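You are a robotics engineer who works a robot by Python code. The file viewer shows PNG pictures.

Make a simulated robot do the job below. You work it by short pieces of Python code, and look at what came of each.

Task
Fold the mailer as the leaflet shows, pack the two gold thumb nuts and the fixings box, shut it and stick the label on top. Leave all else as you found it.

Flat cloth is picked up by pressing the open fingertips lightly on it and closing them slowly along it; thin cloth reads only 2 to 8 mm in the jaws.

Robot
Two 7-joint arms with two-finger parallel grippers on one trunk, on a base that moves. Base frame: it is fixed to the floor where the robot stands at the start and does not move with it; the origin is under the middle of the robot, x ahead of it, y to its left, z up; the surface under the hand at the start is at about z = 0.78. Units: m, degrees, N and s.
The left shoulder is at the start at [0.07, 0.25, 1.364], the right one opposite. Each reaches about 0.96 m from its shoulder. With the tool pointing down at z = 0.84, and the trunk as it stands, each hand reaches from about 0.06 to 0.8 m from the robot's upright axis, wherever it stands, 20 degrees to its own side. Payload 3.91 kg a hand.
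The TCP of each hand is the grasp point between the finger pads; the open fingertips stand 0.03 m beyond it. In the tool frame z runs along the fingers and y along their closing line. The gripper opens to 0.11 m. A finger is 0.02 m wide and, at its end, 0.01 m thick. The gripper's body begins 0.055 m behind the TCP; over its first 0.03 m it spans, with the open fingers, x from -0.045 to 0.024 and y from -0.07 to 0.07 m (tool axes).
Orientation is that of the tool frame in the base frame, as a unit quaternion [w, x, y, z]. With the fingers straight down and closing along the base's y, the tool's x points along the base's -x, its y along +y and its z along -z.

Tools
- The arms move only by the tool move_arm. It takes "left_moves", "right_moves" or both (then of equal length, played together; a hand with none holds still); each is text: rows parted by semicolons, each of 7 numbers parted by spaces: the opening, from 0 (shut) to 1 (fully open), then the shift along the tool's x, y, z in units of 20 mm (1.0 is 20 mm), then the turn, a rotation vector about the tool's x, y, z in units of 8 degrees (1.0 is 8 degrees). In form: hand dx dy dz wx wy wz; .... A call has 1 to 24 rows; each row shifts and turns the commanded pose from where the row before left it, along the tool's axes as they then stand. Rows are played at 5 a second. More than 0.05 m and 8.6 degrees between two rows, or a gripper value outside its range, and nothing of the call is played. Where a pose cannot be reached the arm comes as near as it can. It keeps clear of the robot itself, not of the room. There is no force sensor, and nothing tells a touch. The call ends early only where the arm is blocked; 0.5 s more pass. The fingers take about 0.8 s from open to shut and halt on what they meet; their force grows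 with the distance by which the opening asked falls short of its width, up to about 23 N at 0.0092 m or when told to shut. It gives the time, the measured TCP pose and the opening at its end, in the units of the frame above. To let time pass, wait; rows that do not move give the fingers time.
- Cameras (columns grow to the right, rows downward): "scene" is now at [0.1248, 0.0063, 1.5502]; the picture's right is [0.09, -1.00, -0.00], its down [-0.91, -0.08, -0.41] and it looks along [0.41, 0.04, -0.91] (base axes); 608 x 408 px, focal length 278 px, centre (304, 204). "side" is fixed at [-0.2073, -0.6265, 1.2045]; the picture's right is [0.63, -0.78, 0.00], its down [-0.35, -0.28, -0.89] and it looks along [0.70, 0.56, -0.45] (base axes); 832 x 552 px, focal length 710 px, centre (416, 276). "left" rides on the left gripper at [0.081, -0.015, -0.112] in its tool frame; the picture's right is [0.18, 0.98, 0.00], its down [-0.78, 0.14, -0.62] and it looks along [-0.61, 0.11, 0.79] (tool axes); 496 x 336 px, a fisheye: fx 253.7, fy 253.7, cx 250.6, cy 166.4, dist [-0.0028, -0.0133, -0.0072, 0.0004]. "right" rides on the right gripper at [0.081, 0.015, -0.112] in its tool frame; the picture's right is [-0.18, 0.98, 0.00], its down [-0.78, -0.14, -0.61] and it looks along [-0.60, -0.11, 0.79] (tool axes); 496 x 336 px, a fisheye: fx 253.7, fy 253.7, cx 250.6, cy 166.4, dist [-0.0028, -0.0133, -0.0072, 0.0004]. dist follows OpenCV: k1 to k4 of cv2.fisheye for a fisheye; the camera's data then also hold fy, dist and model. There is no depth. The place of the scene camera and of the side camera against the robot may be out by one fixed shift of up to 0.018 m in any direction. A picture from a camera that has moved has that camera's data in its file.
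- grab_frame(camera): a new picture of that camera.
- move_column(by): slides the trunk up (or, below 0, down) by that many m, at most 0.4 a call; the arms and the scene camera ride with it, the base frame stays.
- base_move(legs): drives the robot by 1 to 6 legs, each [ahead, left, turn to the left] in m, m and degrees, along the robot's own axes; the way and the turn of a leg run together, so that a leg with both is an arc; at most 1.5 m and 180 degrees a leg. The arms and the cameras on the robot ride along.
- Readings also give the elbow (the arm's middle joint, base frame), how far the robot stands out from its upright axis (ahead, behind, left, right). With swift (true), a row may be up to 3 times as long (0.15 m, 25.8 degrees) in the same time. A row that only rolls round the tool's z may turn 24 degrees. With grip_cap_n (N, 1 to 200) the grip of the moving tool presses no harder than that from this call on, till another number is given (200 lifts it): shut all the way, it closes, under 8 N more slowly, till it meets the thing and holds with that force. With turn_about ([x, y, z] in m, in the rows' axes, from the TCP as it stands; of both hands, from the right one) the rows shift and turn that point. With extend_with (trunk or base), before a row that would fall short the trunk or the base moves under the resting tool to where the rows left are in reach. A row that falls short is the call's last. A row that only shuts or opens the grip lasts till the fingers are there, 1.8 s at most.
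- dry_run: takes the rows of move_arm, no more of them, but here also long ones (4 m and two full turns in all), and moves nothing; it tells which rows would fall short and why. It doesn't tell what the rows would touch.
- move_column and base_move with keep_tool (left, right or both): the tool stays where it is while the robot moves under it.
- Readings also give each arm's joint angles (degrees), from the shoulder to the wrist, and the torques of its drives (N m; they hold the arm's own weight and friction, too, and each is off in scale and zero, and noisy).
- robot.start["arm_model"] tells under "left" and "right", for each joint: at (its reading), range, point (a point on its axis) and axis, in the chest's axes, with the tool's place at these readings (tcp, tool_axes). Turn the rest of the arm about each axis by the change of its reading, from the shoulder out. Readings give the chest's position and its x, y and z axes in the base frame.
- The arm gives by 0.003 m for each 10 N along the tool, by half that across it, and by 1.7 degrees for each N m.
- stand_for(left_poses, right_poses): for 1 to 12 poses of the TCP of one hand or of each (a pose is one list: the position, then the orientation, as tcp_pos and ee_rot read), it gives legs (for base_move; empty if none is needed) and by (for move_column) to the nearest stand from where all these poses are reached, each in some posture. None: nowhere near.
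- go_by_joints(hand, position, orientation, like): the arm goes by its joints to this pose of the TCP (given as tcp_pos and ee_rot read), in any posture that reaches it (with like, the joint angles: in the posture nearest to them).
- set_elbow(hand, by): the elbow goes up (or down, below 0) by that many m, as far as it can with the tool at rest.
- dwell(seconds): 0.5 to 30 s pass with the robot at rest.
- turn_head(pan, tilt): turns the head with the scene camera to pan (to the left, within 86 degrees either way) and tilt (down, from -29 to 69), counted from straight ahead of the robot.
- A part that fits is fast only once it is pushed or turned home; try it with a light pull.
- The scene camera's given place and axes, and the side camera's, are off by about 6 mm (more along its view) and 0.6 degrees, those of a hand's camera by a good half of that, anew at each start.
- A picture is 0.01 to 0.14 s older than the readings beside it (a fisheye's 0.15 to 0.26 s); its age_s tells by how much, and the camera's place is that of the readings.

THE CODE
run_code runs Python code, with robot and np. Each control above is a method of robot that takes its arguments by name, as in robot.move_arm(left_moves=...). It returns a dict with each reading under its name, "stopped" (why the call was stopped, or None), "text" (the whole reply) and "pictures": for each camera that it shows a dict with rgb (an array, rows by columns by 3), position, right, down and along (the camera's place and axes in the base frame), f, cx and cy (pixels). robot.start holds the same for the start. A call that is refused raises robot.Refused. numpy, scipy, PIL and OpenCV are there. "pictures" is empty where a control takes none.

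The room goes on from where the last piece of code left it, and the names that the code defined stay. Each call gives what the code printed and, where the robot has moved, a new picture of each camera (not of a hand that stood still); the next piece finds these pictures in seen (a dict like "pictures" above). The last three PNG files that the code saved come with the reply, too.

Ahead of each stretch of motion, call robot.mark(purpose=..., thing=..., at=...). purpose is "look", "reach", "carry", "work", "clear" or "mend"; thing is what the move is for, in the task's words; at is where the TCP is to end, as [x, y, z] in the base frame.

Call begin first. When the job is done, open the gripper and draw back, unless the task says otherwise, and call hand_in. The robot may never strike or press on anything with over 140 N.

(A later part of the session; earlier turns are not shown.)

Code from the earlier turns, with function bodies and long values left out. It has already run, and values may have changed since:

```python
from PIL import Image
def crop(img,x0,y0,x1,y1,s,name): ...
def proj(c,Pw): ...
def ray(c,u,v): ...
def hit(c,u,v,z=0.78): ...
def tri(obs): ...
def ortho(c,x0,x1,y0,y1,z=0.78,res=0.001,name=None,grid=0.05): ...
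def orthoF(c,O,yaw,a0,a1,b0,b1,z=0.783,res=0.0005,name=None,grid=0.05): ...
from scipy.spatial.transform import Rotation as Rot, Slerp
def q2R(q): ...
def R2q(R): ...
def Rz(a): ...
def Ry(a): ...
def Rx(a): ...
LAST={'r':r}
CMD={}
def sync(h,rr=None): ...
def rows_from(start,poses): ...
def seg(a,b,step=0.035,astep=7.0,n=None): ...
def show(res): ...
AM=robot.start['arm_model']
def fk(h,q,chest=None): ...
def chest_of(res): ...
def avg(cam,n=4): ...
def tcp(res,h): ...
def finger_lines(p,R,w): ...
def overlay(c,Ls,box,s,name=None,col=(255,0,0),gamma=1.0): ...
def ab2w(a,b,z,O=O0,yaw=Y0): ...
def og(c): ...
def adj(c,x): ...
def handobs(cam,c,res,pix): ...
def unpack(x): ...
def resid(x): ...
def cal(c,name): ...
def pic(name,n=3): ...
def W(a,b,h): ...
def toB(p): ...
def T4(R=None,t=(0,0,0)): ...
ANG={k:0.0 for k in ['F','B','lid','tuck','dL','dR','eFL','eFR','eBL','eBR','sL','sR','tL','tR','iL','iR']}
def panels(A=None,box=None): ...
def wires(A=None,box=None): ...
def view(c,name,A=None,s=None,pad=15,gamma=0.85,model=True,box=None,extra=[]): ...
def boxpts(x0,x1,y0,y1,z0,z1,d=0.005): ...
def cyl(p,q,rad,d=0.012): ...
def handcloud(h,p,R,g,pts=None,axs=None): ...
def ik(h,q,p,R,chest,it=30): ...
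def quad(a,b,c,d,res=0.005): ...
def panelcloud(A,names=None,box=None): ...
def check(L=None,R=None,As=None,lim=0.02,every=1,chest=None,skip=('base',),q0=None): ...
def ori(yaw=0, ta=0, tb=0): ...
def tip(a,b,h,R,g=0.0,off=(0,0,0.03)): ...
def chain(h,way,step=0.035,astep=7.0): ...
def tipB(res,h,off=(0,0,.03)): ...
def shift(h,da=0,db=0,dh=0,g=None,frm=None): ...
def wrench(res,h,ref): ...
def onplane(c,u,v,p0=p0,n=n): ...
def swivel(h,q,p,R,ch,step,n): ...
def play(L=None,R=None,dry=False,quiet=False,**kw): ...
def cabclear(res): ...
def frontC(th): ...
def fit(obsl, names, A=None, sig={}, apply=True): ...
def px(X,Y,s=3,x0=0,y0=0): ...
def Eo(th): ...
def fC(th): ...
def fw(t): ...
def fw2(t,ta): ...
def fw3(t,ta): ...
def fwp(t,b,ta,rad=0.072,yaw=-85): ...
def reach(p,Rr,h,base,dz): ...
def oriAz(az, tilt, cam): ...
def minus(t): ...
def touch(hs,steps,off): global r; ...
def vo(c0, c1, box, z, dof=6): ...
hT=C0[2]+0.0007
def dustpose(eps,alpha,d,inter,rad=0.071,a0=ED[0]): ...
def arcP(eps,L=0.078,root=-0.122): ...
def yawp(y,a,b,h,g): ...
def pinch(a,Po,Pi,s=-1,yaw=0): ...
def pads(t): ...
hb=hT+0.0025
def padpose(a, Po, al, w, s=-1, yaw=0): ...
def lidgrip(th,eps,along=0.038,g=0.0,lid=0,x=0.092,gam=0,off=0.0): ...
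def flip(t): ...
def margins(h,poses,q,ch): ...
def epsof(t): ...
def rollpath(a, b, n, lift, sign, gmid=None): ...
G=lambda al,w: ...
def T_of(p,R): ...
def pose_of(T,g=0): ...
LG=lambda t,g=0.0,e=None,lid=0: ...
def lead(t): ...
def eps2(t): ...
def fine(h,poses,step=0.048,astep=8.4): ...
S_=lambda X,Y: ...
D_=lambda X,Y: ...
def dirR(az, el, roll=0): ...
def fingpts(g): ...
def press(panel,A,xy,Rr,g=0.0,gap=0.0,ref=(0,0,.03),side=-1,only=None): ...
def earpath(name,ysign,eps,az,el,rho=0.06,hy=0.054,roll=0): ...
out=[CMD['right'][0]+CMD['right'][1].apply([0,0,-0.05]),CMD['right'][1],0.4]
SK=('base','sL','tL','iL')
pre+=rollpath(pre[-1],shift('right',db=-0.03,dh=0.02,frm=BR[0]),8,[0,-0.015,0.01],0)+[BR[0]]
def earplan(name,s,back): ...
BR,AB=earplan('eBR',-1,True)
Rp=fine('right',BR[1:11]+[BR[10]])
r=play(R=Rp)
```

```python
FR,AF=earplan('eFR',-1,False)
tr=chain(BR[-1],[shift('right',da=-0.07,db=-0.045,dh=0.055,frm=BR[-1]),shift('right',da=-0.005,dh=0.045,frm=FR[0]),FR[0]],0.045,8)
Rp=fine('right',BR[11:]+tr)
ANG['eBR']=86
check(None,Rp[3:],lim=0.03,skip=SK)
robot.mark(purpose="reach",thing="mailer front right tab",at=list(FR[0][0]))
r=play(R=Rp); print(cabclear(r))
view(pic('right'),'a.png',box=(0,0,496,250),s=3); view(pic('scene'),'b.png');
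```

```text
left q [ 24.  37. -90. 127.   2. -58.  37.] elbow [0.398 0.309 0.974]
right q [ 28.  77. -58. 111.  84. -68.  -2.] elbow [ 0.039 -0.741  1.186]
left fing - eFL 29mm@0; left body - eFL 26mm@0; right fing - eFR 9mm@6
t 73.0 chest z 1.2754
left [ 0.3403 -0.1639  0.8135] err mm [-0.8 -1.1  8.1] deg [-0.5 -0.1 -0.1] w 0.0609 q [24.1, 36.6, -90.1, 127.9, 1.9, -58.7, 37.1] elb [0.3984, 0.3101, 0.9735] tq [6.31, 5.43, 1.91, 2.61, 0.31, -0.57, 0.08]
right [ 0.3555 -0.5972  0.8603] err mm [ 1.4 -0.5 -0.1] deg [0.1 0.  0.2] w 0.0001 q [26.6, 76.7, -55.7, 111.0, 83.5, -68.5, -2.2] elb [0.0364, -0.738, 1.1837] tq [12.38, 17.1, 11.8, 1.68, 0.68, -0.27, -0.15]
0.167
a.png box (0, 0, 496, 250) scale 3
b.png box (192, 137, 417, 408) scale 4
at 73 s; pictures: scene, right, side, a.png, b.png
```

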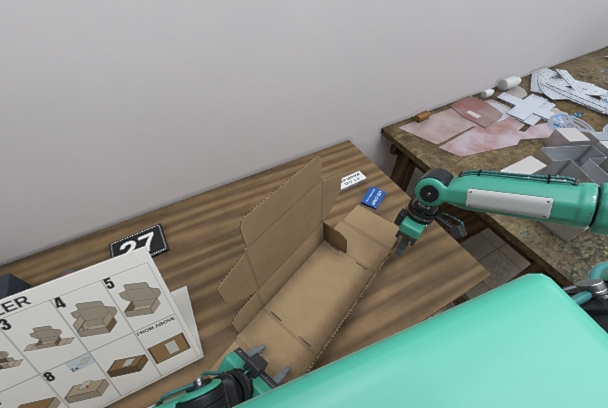

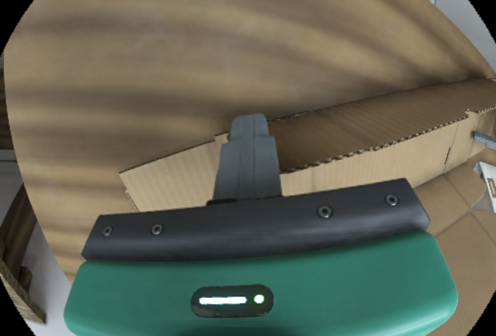

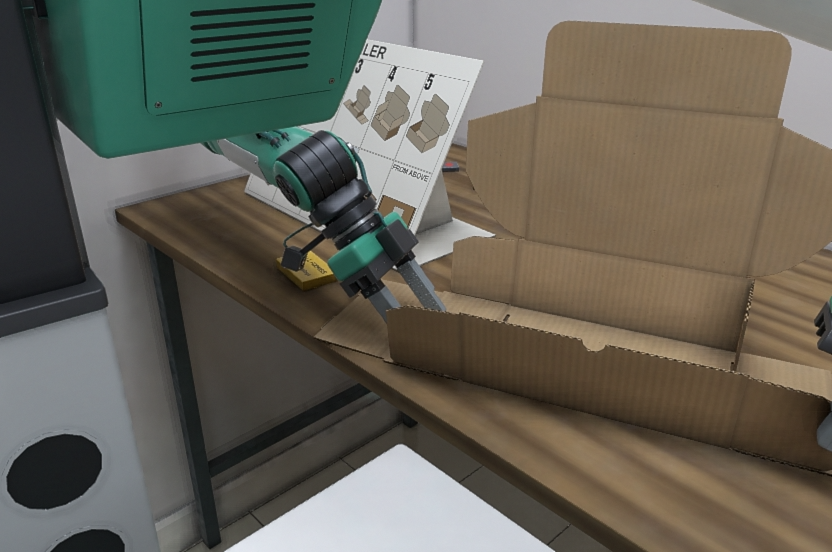

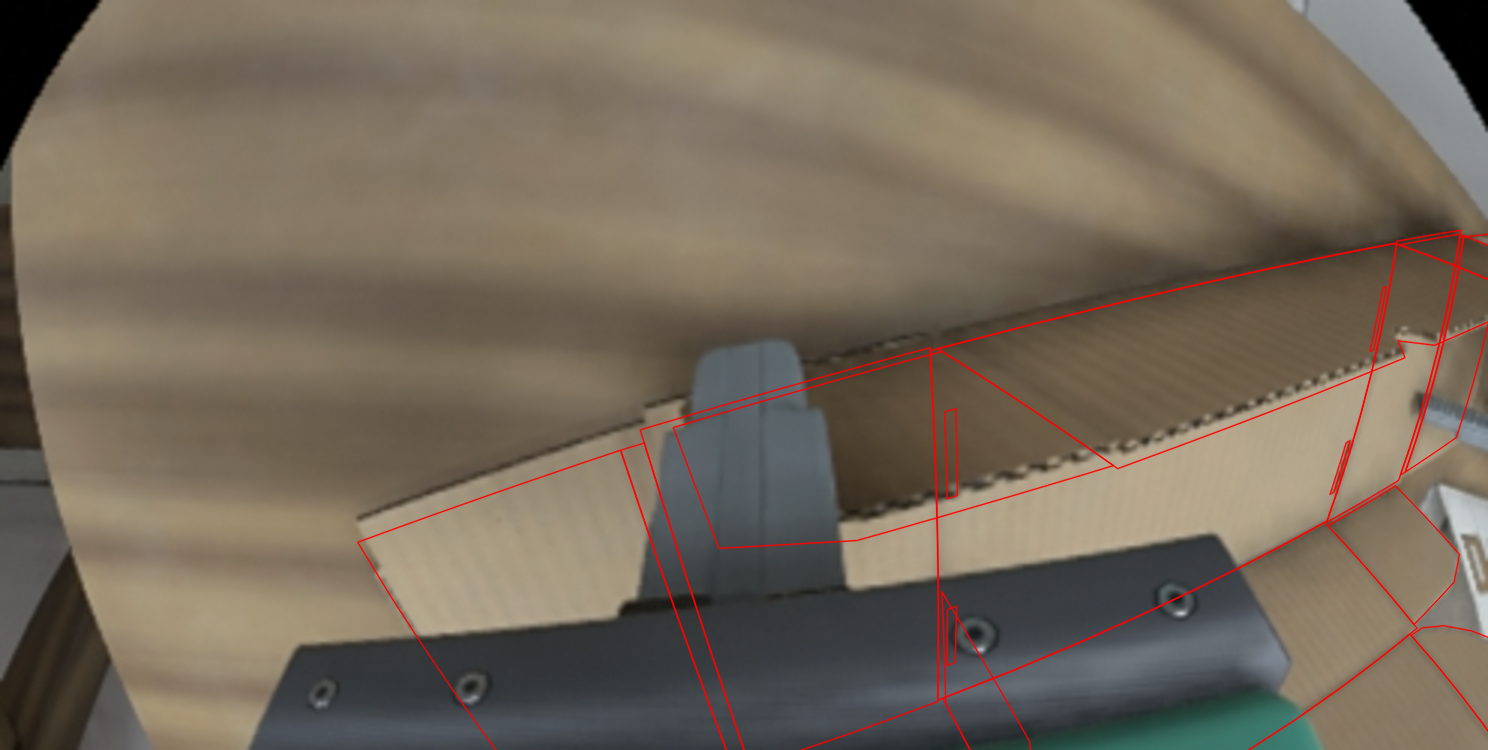

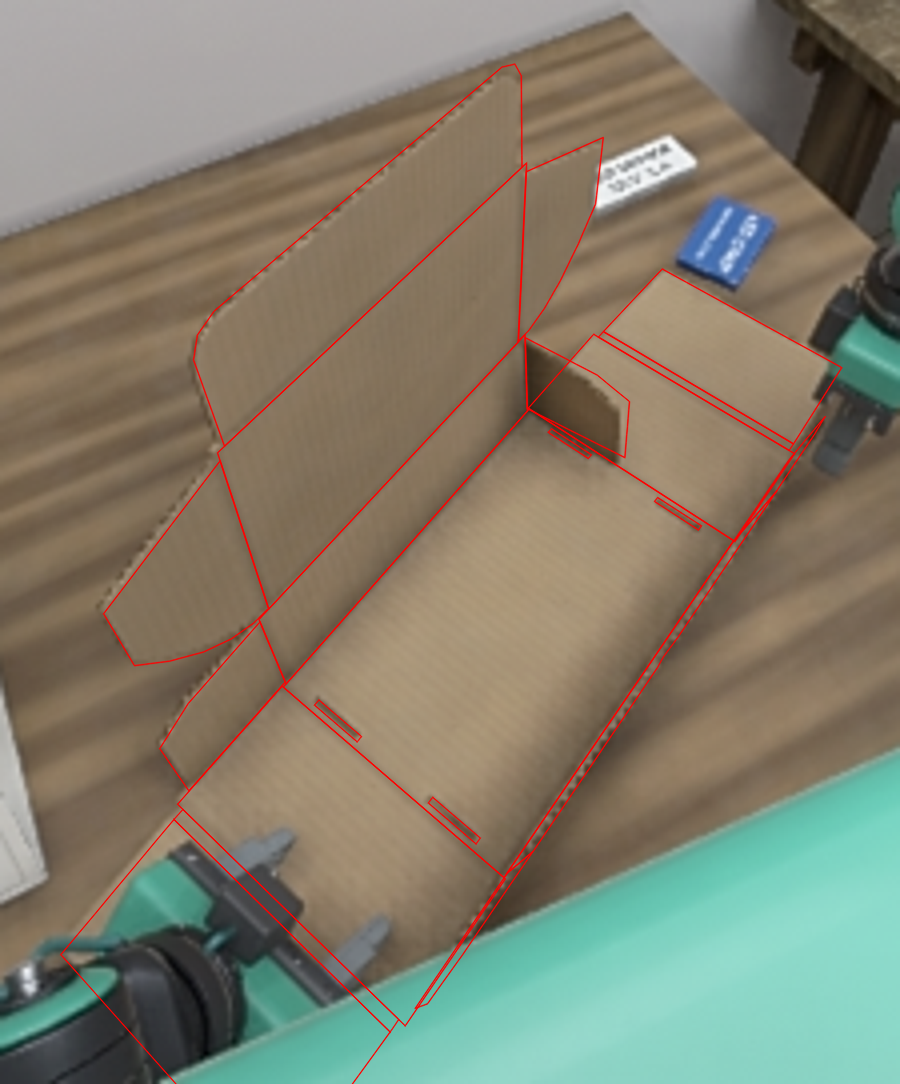

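```python
ANG['eBR']=91
Rp=fine('right',FR[1:11]+[FR[10],FR[10]]+FR[11:])
check(None,FR[1:],As=AF[1:],lim=0.02,skip=SK)
robot.mark(purpose="work",thing="mailer front right tab",at=list(FR[-1][0]))
r=play(R=Rp); ANG['eFR']=90
view(pic('right'),'a.png',box=(0,0,496,250),s=3); view(pic('scene'),'b.png'); view(pic('side'),'c.png',box=(500,200,832,500),s=3);
```

```text
left q [ 24.  37. -90. 127.   3. -58.  37.] elbow [0.398 0.31  0.973]
right q [ 37.  61. -57. 106.  79. -86.   8.] elbow [ 0.119 -0.718  1.116]
right fing - eFR 3mm@3
t 76.3 chest z 1.2752
left [ 0.3408 -0.1636  0.8121] err mm [-0.3 -0.8  6.7] deg [-0.6 -0.1  0.3] w 0.0609 q [24.0, 36.5, -90.0, 128.0, 1.7, -59.0, 37.4] elb [0.3967, 0.3105, 0.9695] tq [6.21, 6.15, 1.36, 2.37, 0.41, -0.77, -0.02]
right [ 0.4262 -0.5445  0.8742] err mm [-0.9 -3.1  1.9] deg [-0.1  0.1  0.1] w 0.0001 q [37.3, 62.5, -57.5, 106.7, 80.0, -85.0, 7.8] elb [0.1174, -0.7188, 1.1212] tq [14.4, 12.61, 12.42, 3.09, 0.73, -0.27, -0.13]
a.png box (0, 0, 496, 250) scale 3
b.png box (191, 137, 417, 408) scale 4
c.png box (500, 200, 832, 500) scale 3
at 76 s; pictures: scene, right, side, a.png, b.png, c.png
```

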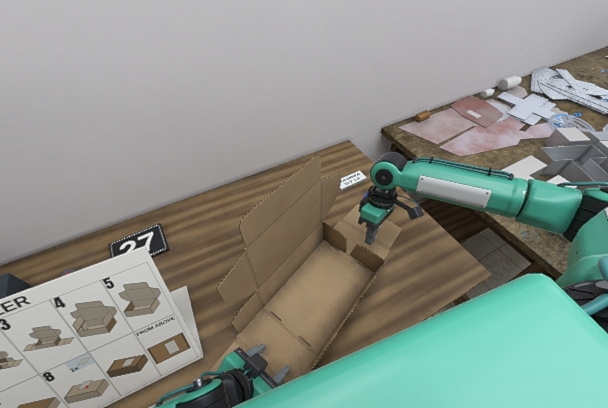

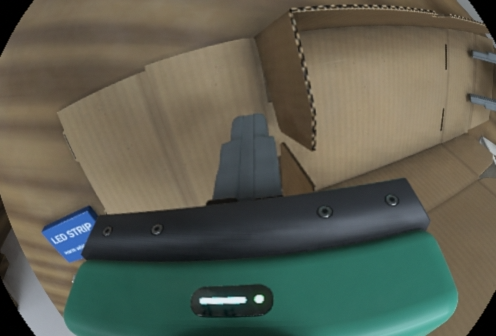

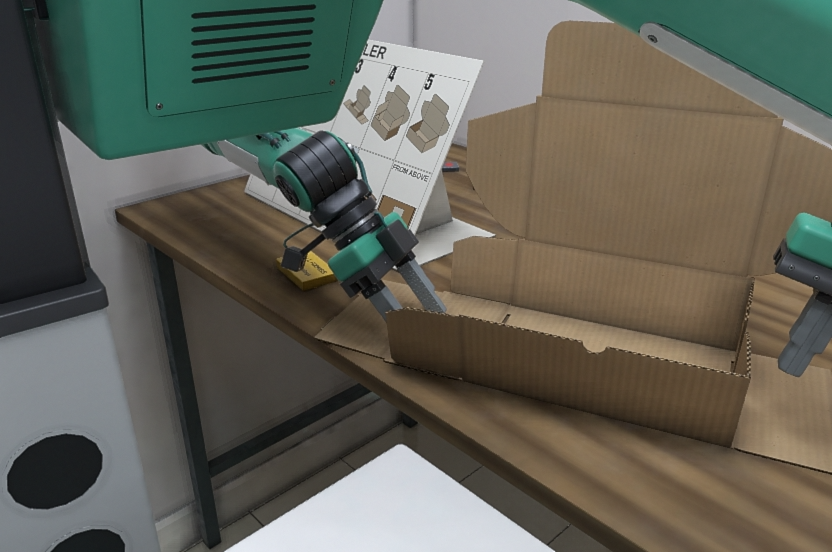

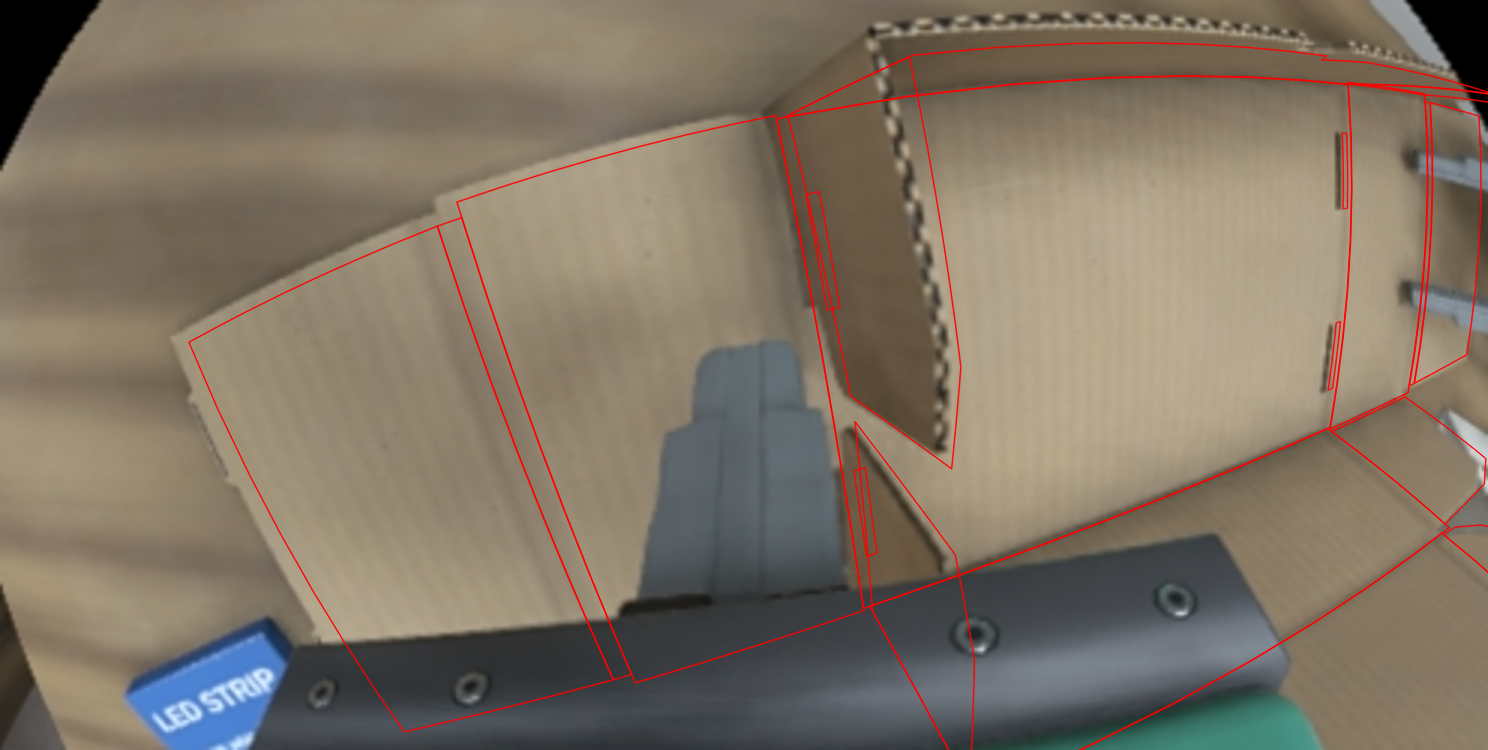

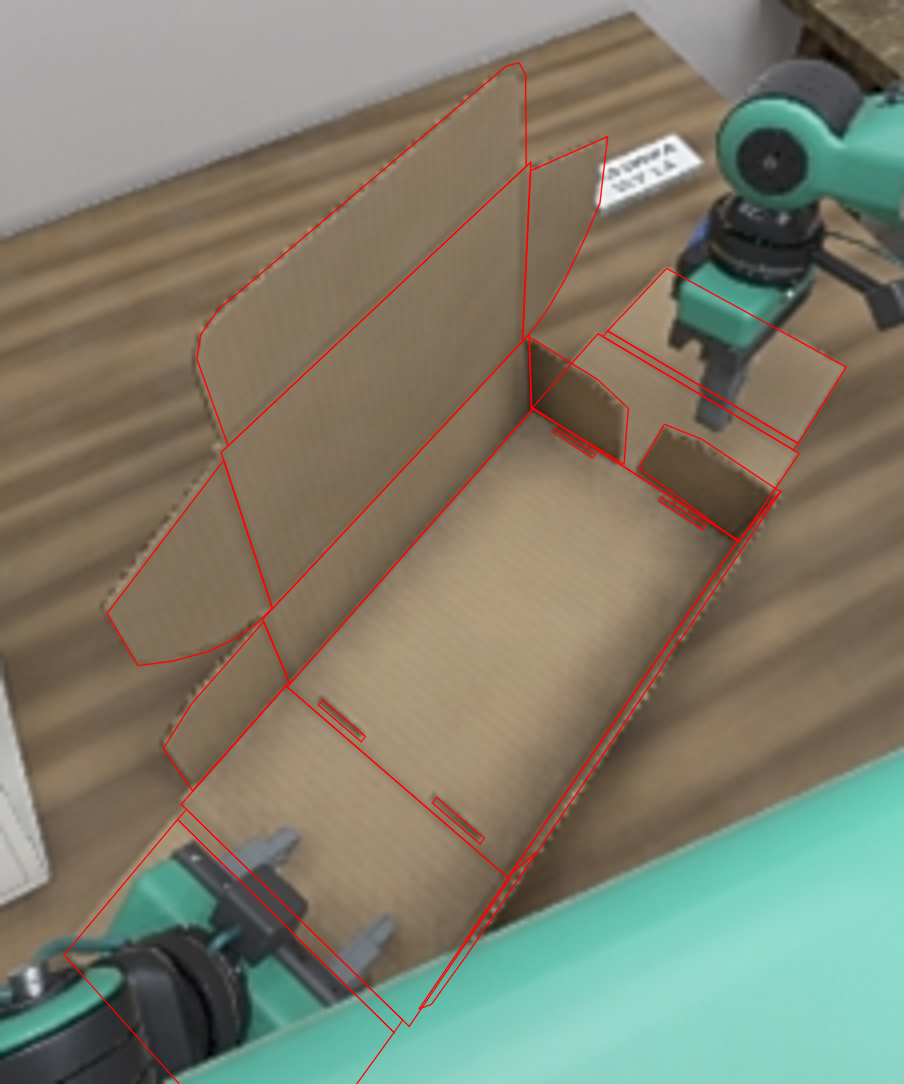

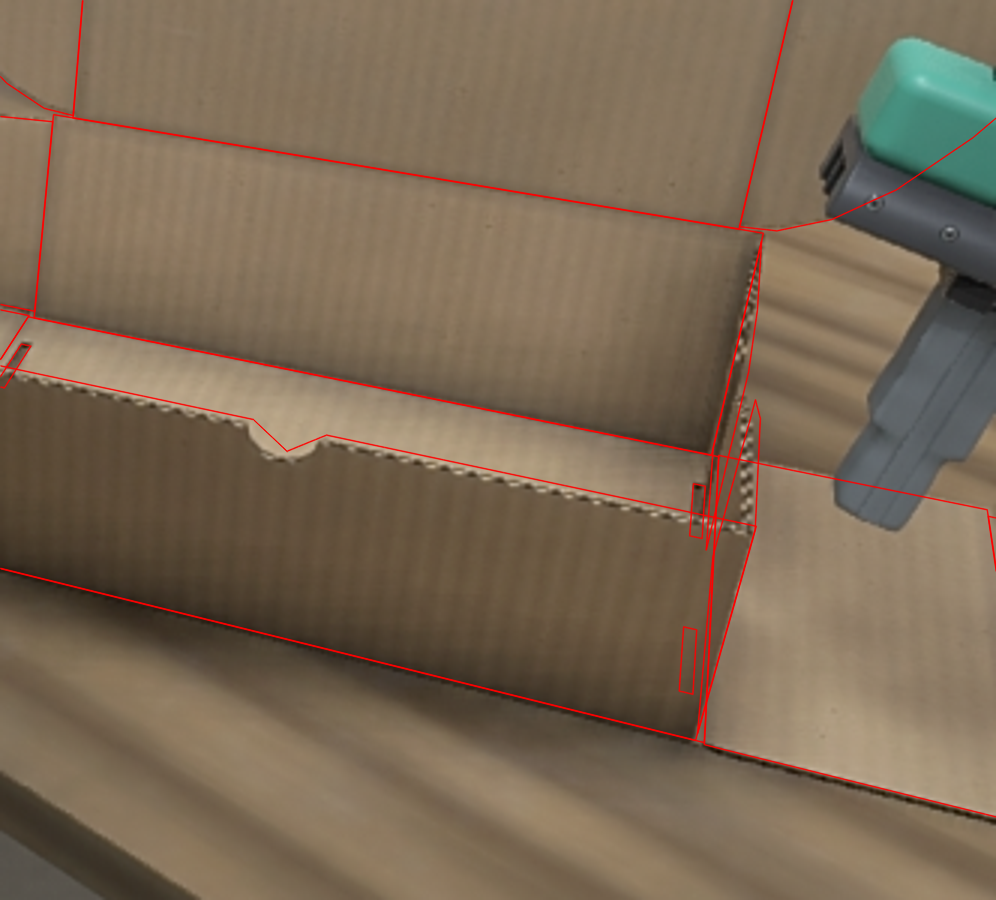

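```python
import inspect
cs=pic('scene'); cd=pic('side'); cr=pic('right'); cl_=pic('left')
view(cs,'s1.png'); view(cd,'s2.png'); 
Image.fromarray(np.hstack([cl_['rgb'],cr['rgb']])).resize((1984,672),Image.BICUBIC).save('s3.png')
```

```text
s1.png box (191, 137, 417, 408) scale 4
s2.png box (299, 2, 832, 516) scale 2
at 76 s; pictures: s1.png, s2.png, s3.png
```

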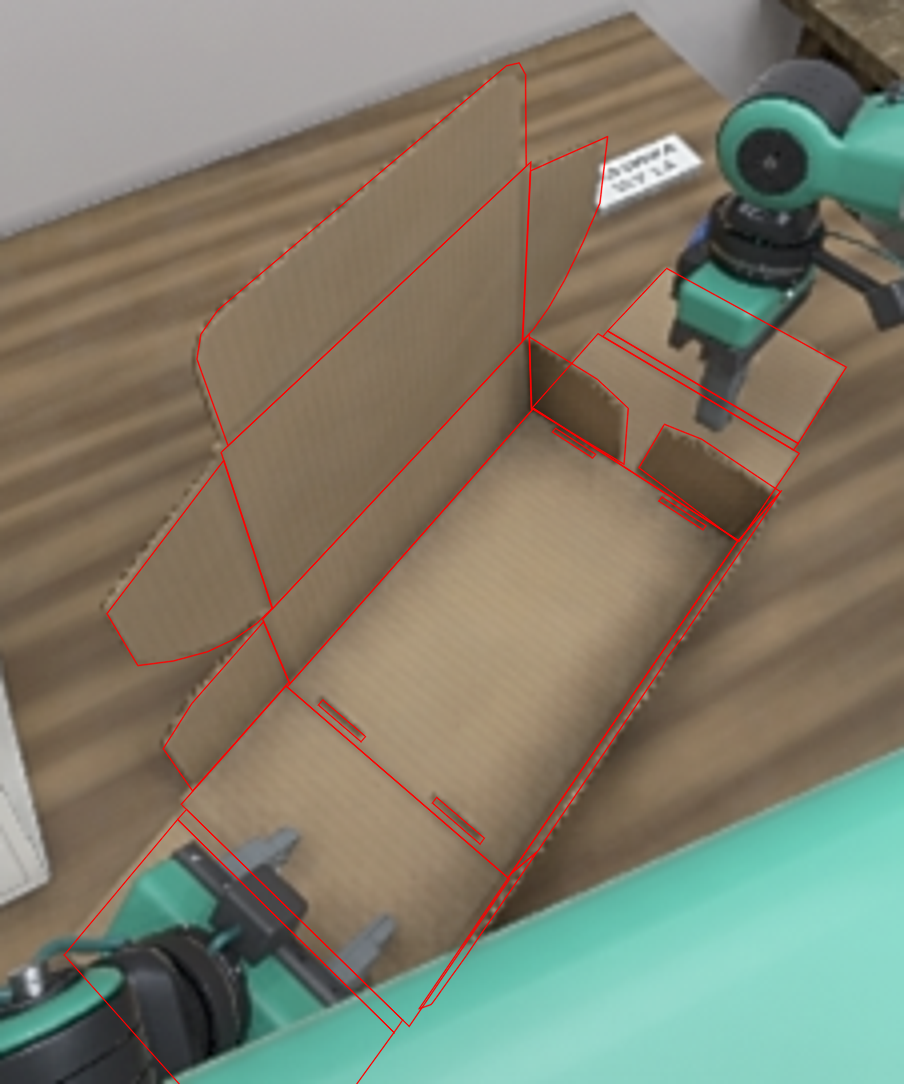

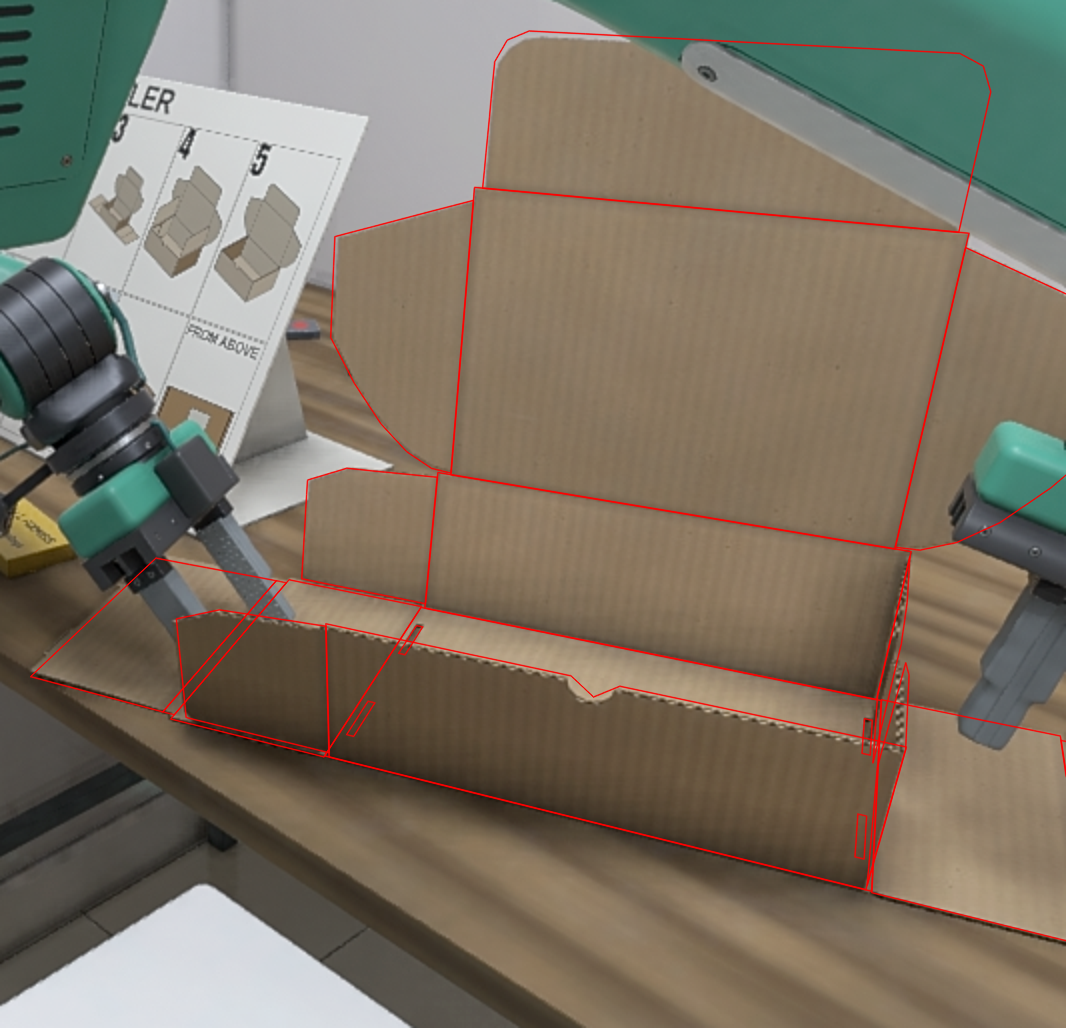

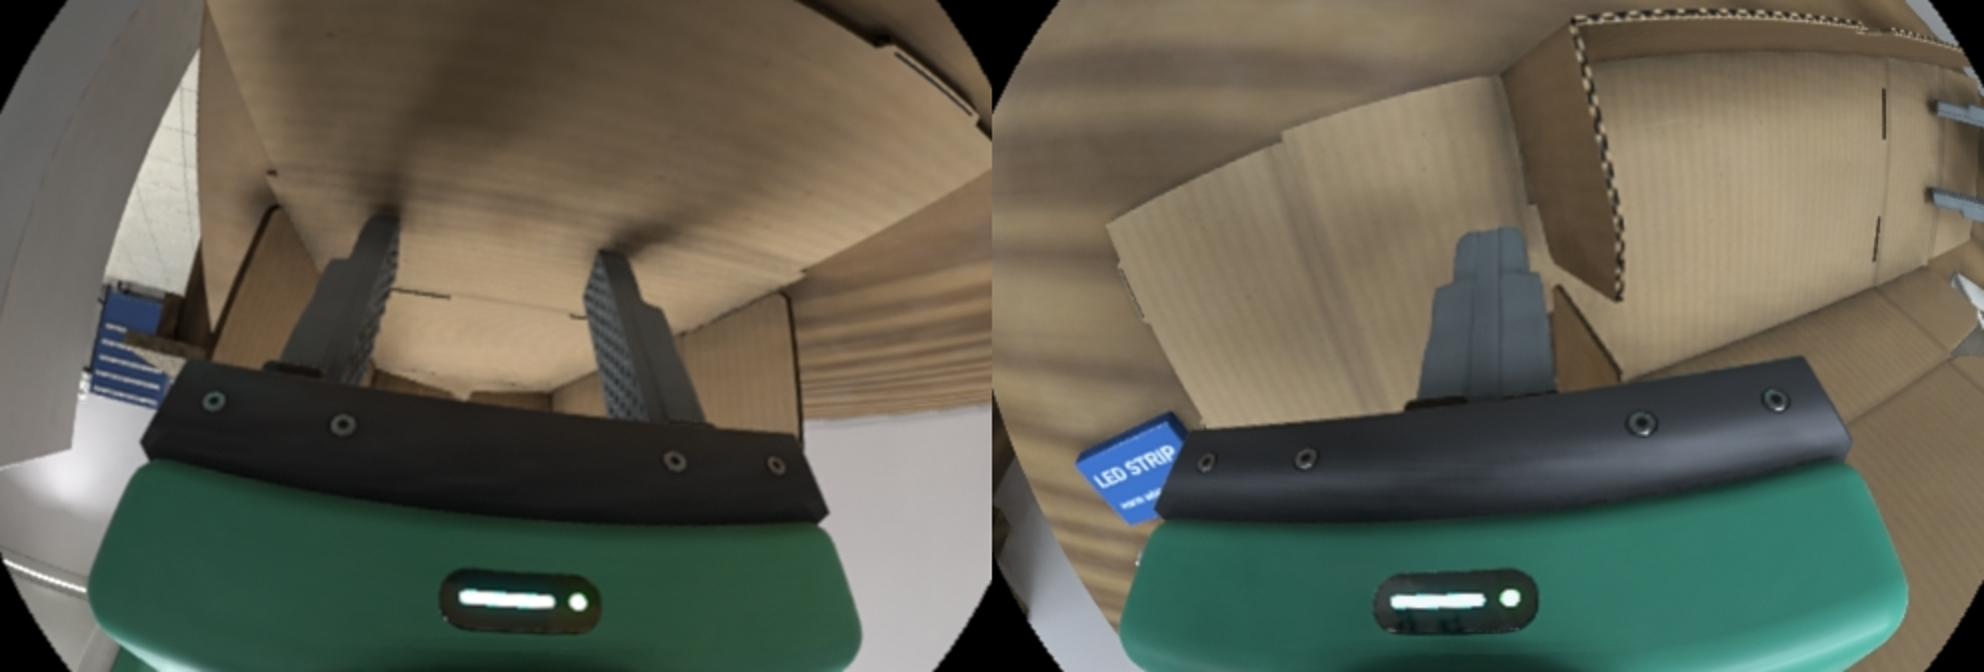

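```python
view(cr,'s1.png',box=(0,0,496,260),s=3)
ext=[]
im=view(cd,'s2.png',box=(640,330,832,552),s=5)
```

```text
s1.png box (0, 0, 496, 260) scale 3
s2.png box (640, 330, 832, 552) scale 5
at 76 s; pictures: s1.png, s2.png
```

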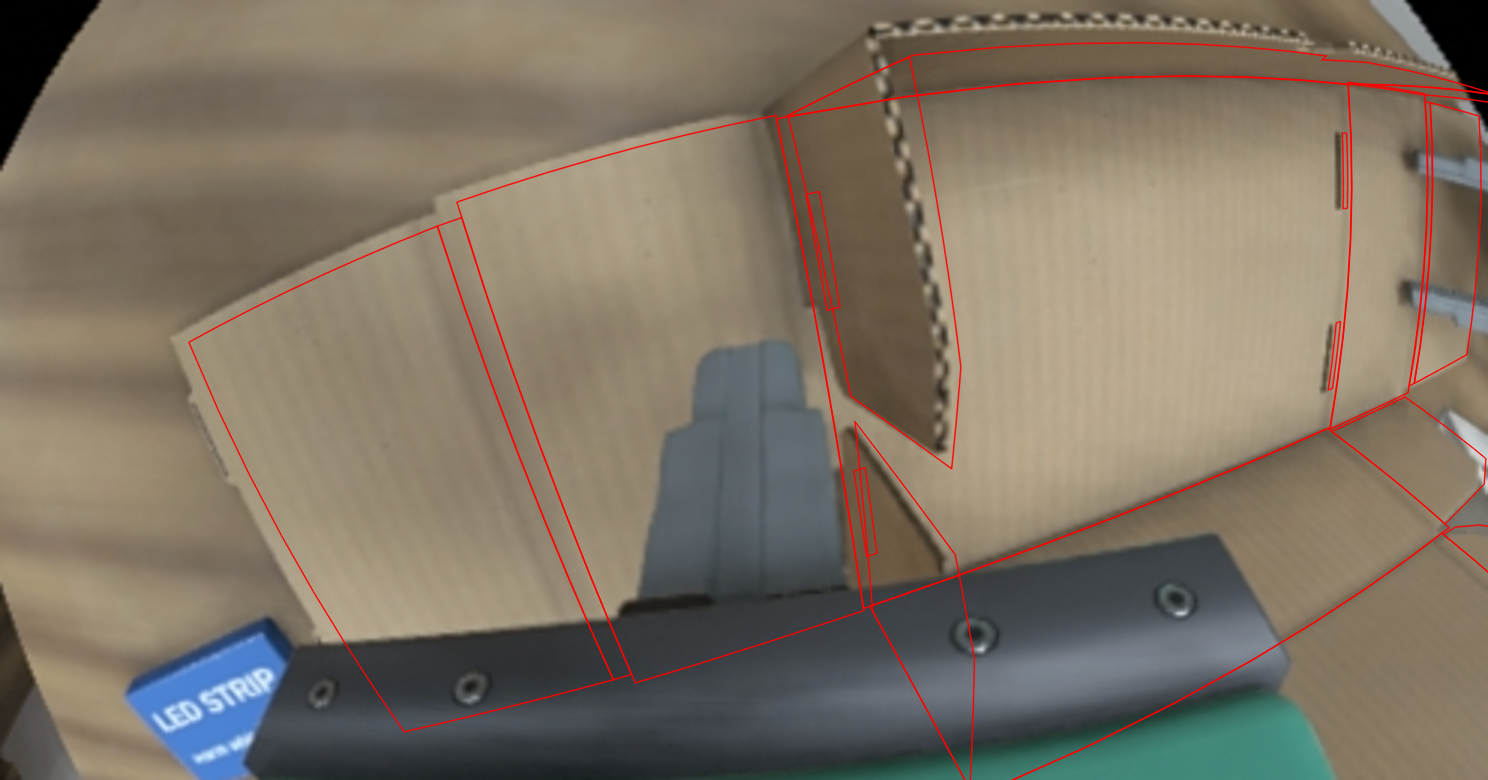

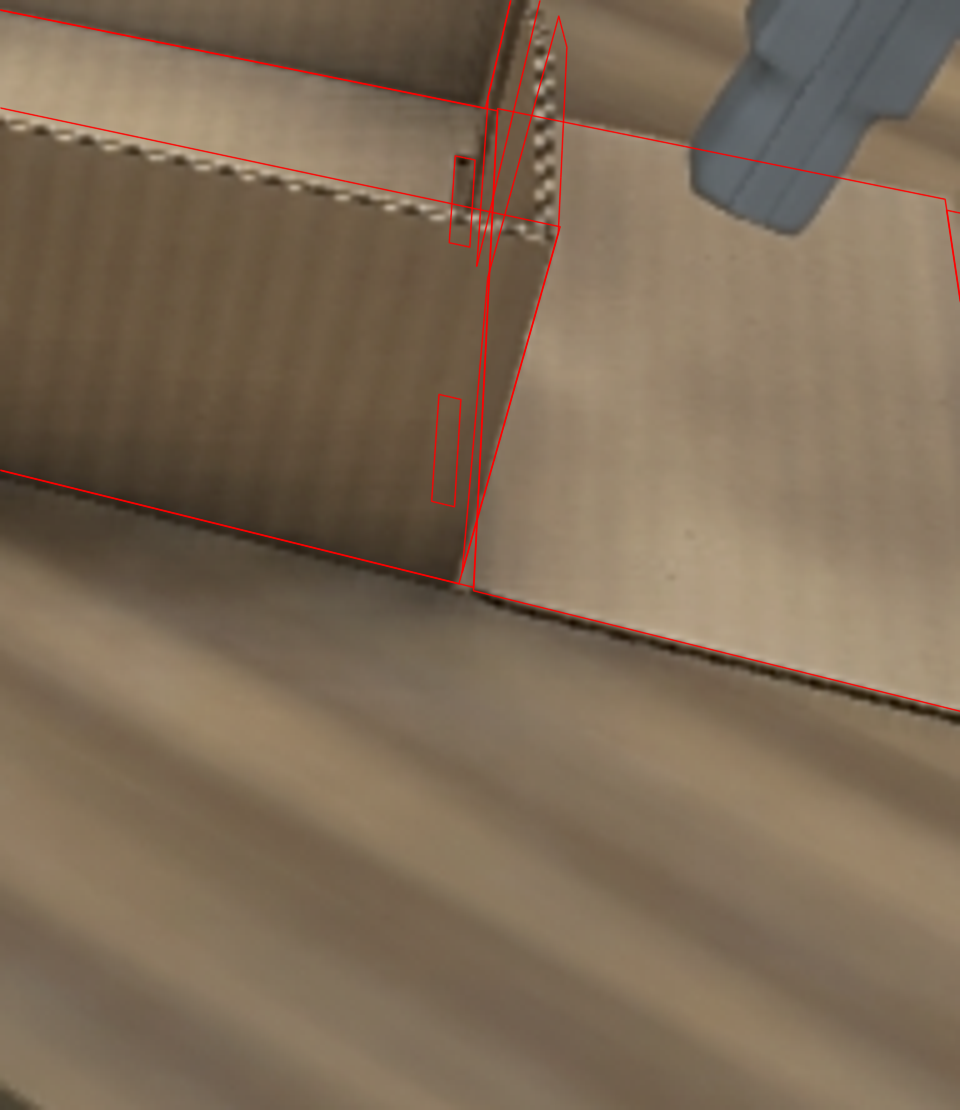

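```python
print(hT,hb,SK)
RH=pinch(0.0,(-0.296,hb+0.004),(-0.186,hb+0.004))
RHd=shift('right',dh=-0.008,frm=RH)
R1=chain('right',[pinch(0.0,(-0.285,hb+0.035),(-0.185,hb+0.037)),RH],step=0.03)+[RHd]
print(len(R1)); q=check(R=R1,skip=SK)
PF,AF=earplan('eFL',1,False); PB,AB=earplan('eBL',1,True)
for P in (PF,PB):
    print(np.array([toB(p[0]+p[1].apply([0,0,.03])) for p in P]).round(3).tolist())
ch=chest_of(LAST['r'])
for nm,P in (('F',PF),('B',PB)):
    for q0 in (LAST['r']['left_joint angles'],):
        print(nm,margins('left',chain('left',[P[0]])+P,q0,ch))
print(AM['left']['range'])
```

```text
-0.0033000000000000035 -0.0008000000000000034 ('base', 'sL', 'tL', 'iL')
6
left q [ 24.  37. -90. 127.   3. -58.  37.] elbow [0.398 0.309 0.973]
right q [ 37.  57. -61.  96.  62. -76.   4.] elbow [ 0.137 -0.707  1.098]
right fing - sR 1mm@5; right fing - iR 1mm@5
[[-0.119, 0.194, 0.048], [-0.1, 0.197, 0.051], [-0.083, 0.196, 0.053], [-0.064, 0.19, 0.056], [-0.046, 0.175, 0.058], [-0.034, 0.156, 0.06], [-0.029, 0.136, 0.061], [-0.03, 0.12, 0.061], [-0.034, 0.104, 0.06], [-0.041, 0.092, 0.059], [-0.044, 0.088, 0.059], [-0.031, 0.112, 0.061], [-0.029, 0.135, 0.061], [-0.036, 0.16, 0.06]]
[[0.113, 0.194, 0.05], [0.093, 0.196, 0.052], [0.076, 0.194, 0.053], [0.057, 0.187, 0.055], [0.042, 0.173, 0.056], [0.03, 0.154, 0.057], [0.026, 0.135, 0.057], [0.027, 0.119, 0.057], [0.031, 0.103, 0.057], [0.038, 0.091, 0.056], [0.041, 0.088, 0.056], [0.028, 0.112, 0.057], [0.026, 0.135, 0.057], [0.033, 0.16, 0.057]]
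F (array([ 59.,  18.,  59.,  14., 153.,   8.,  77.]), np.float64(0.0), array([   0.,    4.,  -52.,  125.,   11., -107.,   88.]), {'fing': np.float64(0.059), 'body': np.float64(0.121), 'cam': np.float64(0.196), 'arm': np.float64(0.022)})
B (array([ 63.,  25.,  59.,  14., 136.,  13.,  78.]), np.float64(0.0), array([   6.,   11.,  -58.,  125.,   -1., -101.,   88.]), {'fing': np.float64(0.054), 'body': np.float64(0.112), 'cam': np.float64(0.158), 'arm': np.float64(0.022)})
[[-66.0, 170.0], [-23.0, 147.0], [-147.0, 147.0], [2.0, 144.0], [-164.0, 164.0], [-115.0, 115.0], [-172.0, 172.0]]
at 76 s; pictures: none, as the robot has not moved
```

```python
L0=CMD['left']
up=shift('left',db=0.01,dh=0.05,g=0.3)
F0=PF[0]
def viaB(a,b,h,R,g=0.0): return tip(a,b,h,R,g)
sl=Slerp([0,1],Rot.concatenate([L0[1],F0[1]]))
print(np.degrees((L0[1].inv()*F0[1]).as_rotvec()))
for t in (0,.3,.6,1): print(sl(t).apply([1,0,0]).round(2))
qq=check(L=chain('left',[F0]),R=[RHd],skip=('base','sR','iR','sL','tL','iL','eFL'))
qq=check(L=PF,R=[RHd],As=AF,q0=qq,skip=('base','sR','iR','sL','tL','iL'))
qq=check(L=chain(PF[-1],[PB[0]]),R=[RHd],As={'eFL':91},q0=qq,skip=('base','sR','iR','sL','tL','iL','eBL'))
qq=check(L=PB[:1],R=[RHd],As={'eFL':91},q0=qq,skip=('base','sR','iR','sL','tL','iL'))
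qq=check(L=PB,R=[RHd],As=[{**a,'eFL':91} for a in AB],q0=qq,skip=('base','sR','iR','sL','tL','iL'))
```

```text
[-18.06648598  18.02271986 -88.73594755]
[-0.21  0.76 -0.62]
[-0.63  0.6  -0.49]
[-0.91  0.27 -0.3 ]
[-0.96 -0.27 -0.  ]
left q [  -7.    6.  -67.  128.   -6. -105.   95.] elbow [0.177 0.166 0.878]
right q [ 37.  57. -60.  96.  62. -76.   4.] elbow [ 0.137 -0.707  1.097]
clear
left q [   0.    4.  -52.  125.   11. -107.   88.] elbow [0.224 0.137 0.876]
right q [ 37.  57. -60.  96.  62. -76.   4.] elbow [ 0.137 -0.707  1.097]
left fing - eFL 3mm@4
left q [-10.  30. -32. 124.  38. -48.  66.] elbow [0.216 0.323 0.925]
right q [ 37.  57. -60.  96.  62. -76.   4.] elbow [ 0.137 -0.707  1.097]
left body - dL 2mm@3; left body - leaflet 1mm@5
left q [-10.  30. -32. 124.  38. -48.  66.] elbow [0.216 0.323 0.925]
right q [ 37.  57. -60.  96.  62. -76.   4.] elbow [ 0.137 -0.707  1.097]
left fing - eBL 9mm@0; left body - leaflet 1mm@0
left q [-10.  -3. -44. 125. -14. -98.  65.] elbow [0.145 0.114 0.881]
right q [ 37.  57. -60.  96.  62. -76.   4.] elbow [ 0.137 -0.707  1.097]
left fing - eBL 4mm@2; left body - leaflet 1mm@0; left body - dL 19mm@2
at 76 s; pictures: none, as the robot has not moved
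```

```python
Es=[0,12,28,45,62,80,97,113,128,140,144]
def earL(name,gs,azs,tilts,fin,back_es):
    ys={'eBL':-1,'eFL':1}[name]; out=[]; As=[]
    for k,e in enumerate(Es+back_es):
        ee=e if k<11 else 144
        g=np.interp(ee,*gs); Rr=oriAz(np.interp(ee,*azs),np.interp(ee,*tilts),'out')
        out.append(press(name,{name:e},(0.064,ys*0.052),Rr,g=g,gap=0.007 if k==0 else 0,ref=(0,fin*(g*0.055+0.005),0.03),only=fin)); As.append({name:max(e,90) if k>10 else e})
    return out,As
PB,AB=earL('eBL',([0,28,97,144],[1,1,.55,.5]),([0,144],[-90,-90]),([0,144],[40,36]),1,[120,98,76])
PF,AF=earL('eFL',([0,28,97,144],[1,.85,.25,.2]),([0,90,144],[-95,-95,-100]),([0,62,144],[34,28,12]),-1,[])
B0=shift('left',db=0.04,dh=0.004,frm=PB[0]); F0=shift('left',db=0.04,dh=0.004,frm=PF[0])
L1=chain('left',[shift('left',da=0.012,db=0.018,dh=0.035,g=0.8),B0,PB[0]],step=0.03)
sk=('base','sR','iR')
qq=check(L=L1,R=R1,skip=sk+('sL','tL','iL'))
qq=check(L=PB,R=[RHd],As=AB,q0=qq,skip=sk)
mid=chain(PB[-1],[shift('left',da=-0.035,db=0.07,g=0.9,frm=PB[-1]),F0,PF[0]],step=0.03)
qq=check(L=mid,R=[RHd],As={'eBL':91},q0=qq,skip=sk)
qq=check(L=PF,R=[RHd],As=[{**a,'eBL':91} for a in AF],q0=qq,skip=sk)
for P in (PB,PF): print(np.array([np.r_[toB(p[0]+p[1].apply([0,0,.03])),p[2]] for p in P]).round(3).tolist())
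play(L=fine('left',L1+PB),dry=True)
play(L=[B0,PB[10],F0,PF[0],PF[3],PF[6],PF[10]],dry=True);
```

```text
left q [ 33.  42. -87. 131.  14. -56.  34.] elbow [0.437 0.33  1.016]
right q [ 37.  57. -61.  96.  62. -76.   4.] elbow [ 0.137 -0.707  1.098]
left fing - eBL 10mm@5; left arm - wall 8mm@3
left q [ 32.  30. -87. 130.  14. -69.  36.] elbow [0.441 0.259 0.977]
right q [ 37.  57. -61.  96.  62. -76.   4.] elbow [ 0.137 -0.707  1.098]
left fing - eBL 4mm@2; left body - lid 14mm@10; left body - dL 13mm@10; left arm - dL 16mm@10
left q [ 29.  30. -92. 133.  10. -72.  34.] elbow [0.421 0.26  0.963]
right q [ 37.  57. -61.  96.  62. -76.   4.] elbow [ 0.137 -0.707  1.098]
left fing - eFL 8mm@2
left q [ 44.   7. -86. 112.  40. -92.  28.] elbow [0.485 0.089 0.99 ]
right q [ 37.  57. -61.  96.  62. -76.   4.] elbow [ 0.137 -0.707  1.098]
left fing - eFL 3mm@1; left fing - eBL 1mm@6; left arm - leaflet 4mm@10; left arm - dL 11mm@10
[[0.048, 0.194, 0.05, 1.0], [0.028, 0.195, 0.052, 1.0], [0.012, 0.192, 0.053, 1.0], [0.001, 0.184, 0.055, 0.889], [-0.007, 0.172, 0.056, 0.778], [-0.011, 0.153, 0.057, 0.661], [-0.009, 0.134, 0.057, 0.55], [-0.007, 0.117, 0.057, 0.533], [-0.0, 0.101, 0.057, 0.517], [0.008, 0.089, 0.056, 0.504], [0.011, 0.085, 0.056, 0.5], [-0.003, 0.109, 0.057, 0.5], [-0.006, 0.133, 0.057, 0.5], [-0.0, 0.158, 0.057, 0.5]]
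[[-0.054, 0.189, 0.049, 1.0], [-0.036, 0.19, 0.052, 0.936], [-0.023, 0.188, 0.054, 0.85], [-0.015, 0.181, 0.057, 0.702], [-0.009, 0.169, 0.059, 0.554], [-0.007, 0.152, 0.06, 0.398], [-0.011, 0.133, 0.061, 0.25], [-0.013, 0.115, 0.061, 0.233], [-0.019, 0.099, 0.06, 0.217], [-0.027, 0.087, 0.059, 0.204], [-0.03, 0.084, 0.059, 0.2]]
every row is in reach
every row is in reach
at 76 s; pictures: scene, side
```

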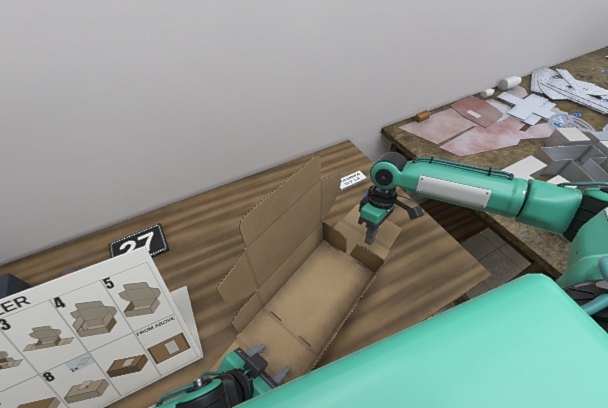

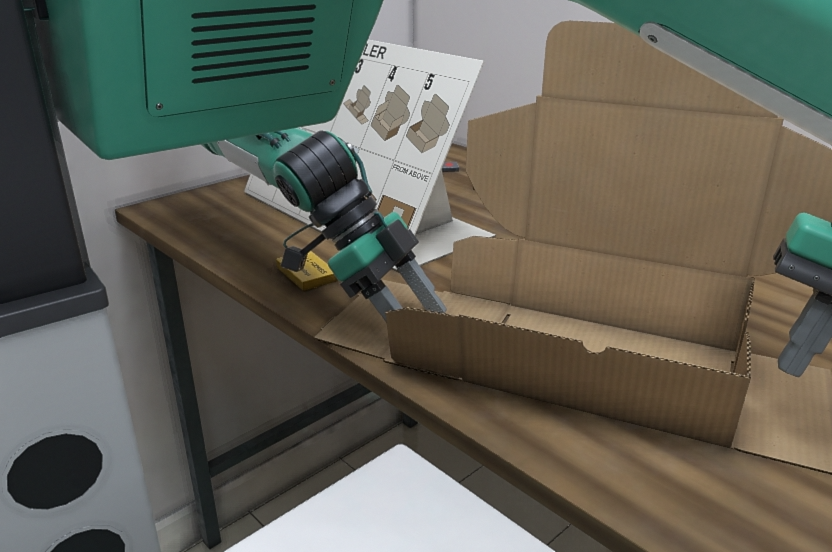

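```python
print(chest_of(LAST['r']))
def chestup(dz):
    c=chest_of(LAST['r']); return (np.array(c[0])+[0,0,dz],)+tuple(c[1:])
def raiseq(dz):
    q={h:np.array(LAST['r'][h+'_joint angles'],float) for h in CMD}
    for d in np.linspace(0,dz,8):
        for h in CMD: q[h]=ik(h,q[h],CMD[h][0],CMD[h][1],chestup(d))[0]
    return q
for dz in (0.1,0.16):
    print('--- dz',dz); ch=chestup(dz); qq=raiseq(dz)
    qq=check(L=L1,R=R1,skip=sk+('sL','tL','iL'),q0=qq,chest=ch,lim=0.04)
    qq=check(L=PB,R=[RHd],As=AB,q0=qq,skip=sk,chest=ch,lim=0.03)
    qq=check(L=mid,R=[RHd],As={'eBL':91},q0=qq,skip=sk,chest=ch,lim=0.03)
    qq=check(L=PF,R=[RHd],As=[{**a,'eBL':91} for a in AF],q0=qq,skip=sk,chest=ch,lim=0.03)
```

```text
(array([ 0.0803, -0.0945,  1.2752]), array([[ 0.9664,  0.2571,  0.0014],
       [-0.2571,  0.9664, -0.0014],
       [-0.0017,  0.001 ,  1.    ]]))
--- dz 0.1
left q [ 28.  39. -90. 117.   6. -44.  36.] elbow [0.416 0.322 1.093]
right q [ 33.  51. -64.  83.  58. -67.   1.] elbow [ 0.152 -0.68   1.156]
left fing - eFL 31mm@0; right fing - eFR 27mm@0; right fing - eBR 36mm@1; left fing - eBL 10mm@5; left arm - wall 17mm@3; left fing - leaflet 34mm@3; left body - dL 21mm@5; right fing - tR 35mm@5
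left q [ 27.  30. -91. 116.   7. -56.  36.] elbow [0.414 0.266 1.06 ]
right q [ 33.  51. -64.  83.  58. -67.   1.] elbow [ 0.152 -0.68   1.156]
left fing - eBL 4mm@2; left body - dL 13mm@10; left body - lid 14mm@10; left arm - dL 16mm@10
left q [ 24.  30. -94. 119.   4. -58.  34.] elbow [0.395 0.271 1.051]
right q [ 33.  51. -64.  83.  58. -67.   1.] elbow [ 0.152 -0.68   1.156]
left fing - eFL 8mm@2
left q [ 40.   8. -92. 101.  34. -80.  24.] elbow [0.463 0.103 1.068]
right q [ 33.  51. -64.  83.  58. -67.   1.] elbow [ 0.152 -0.68   1.156]
left fing - eFL 3mm@1; left fing - eBL 1mm@6; left body - dL 29mm@5
--- dz 0.16
left q [ 25.  37. -91. 107.   2. -36.  38.] elbow [0.403 0.31  1.136]
right q [ 32.  45. -65.  73.  57. -61.  -3.] elbow [ 0.165 -0.657  1.189]
left fing - eFL 31mm@0; right fing - eFR 27mm@0; right fing - eBR 36mm@1; left fing - eBL 10mm@5; left fing - leaflet 34mm@3; left arm - wall 32mm@3; left body - dL 21mm@5; right fing - tR 35mm@5; right arm - dR 39mm@5
left q [ 25.  29. -92. 107.   3. -48.  37.] elbow [0.4   0.26  1.109]
right q [ 32.  45. -65.  73.  57. -61.  -3.] elbow [ 0.165 -0.657  1.189]
left fing - eBL 4mm@2; left body - dL 13mm@10; left body - lid 14mm@10; left arm - dL 16mm@10
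left q [ 22.  29. -95. 109.   1. -50.  35.] elbow [0.382 0.266 1.102]
right q [ 32.  45. -65.  73.  57. -61.  -3.] elbow [ 0.165 -0.657  1.189]
left fing - eFL 8mm@2
left q [ 38.   8. -96.  93.  32. -72.  23.] elbow [0.451 0.101 1.119]
right q [ 32.  45. -65.  73.  57. -61.  -3.] elbow [ 0.165 -0.657  1.189]
left fing - eFL 3mm@1; left fing - eBL 1mm@6; left body - dL 29mm@5
at 76 s; pictures: none, as the robot has not moved
```

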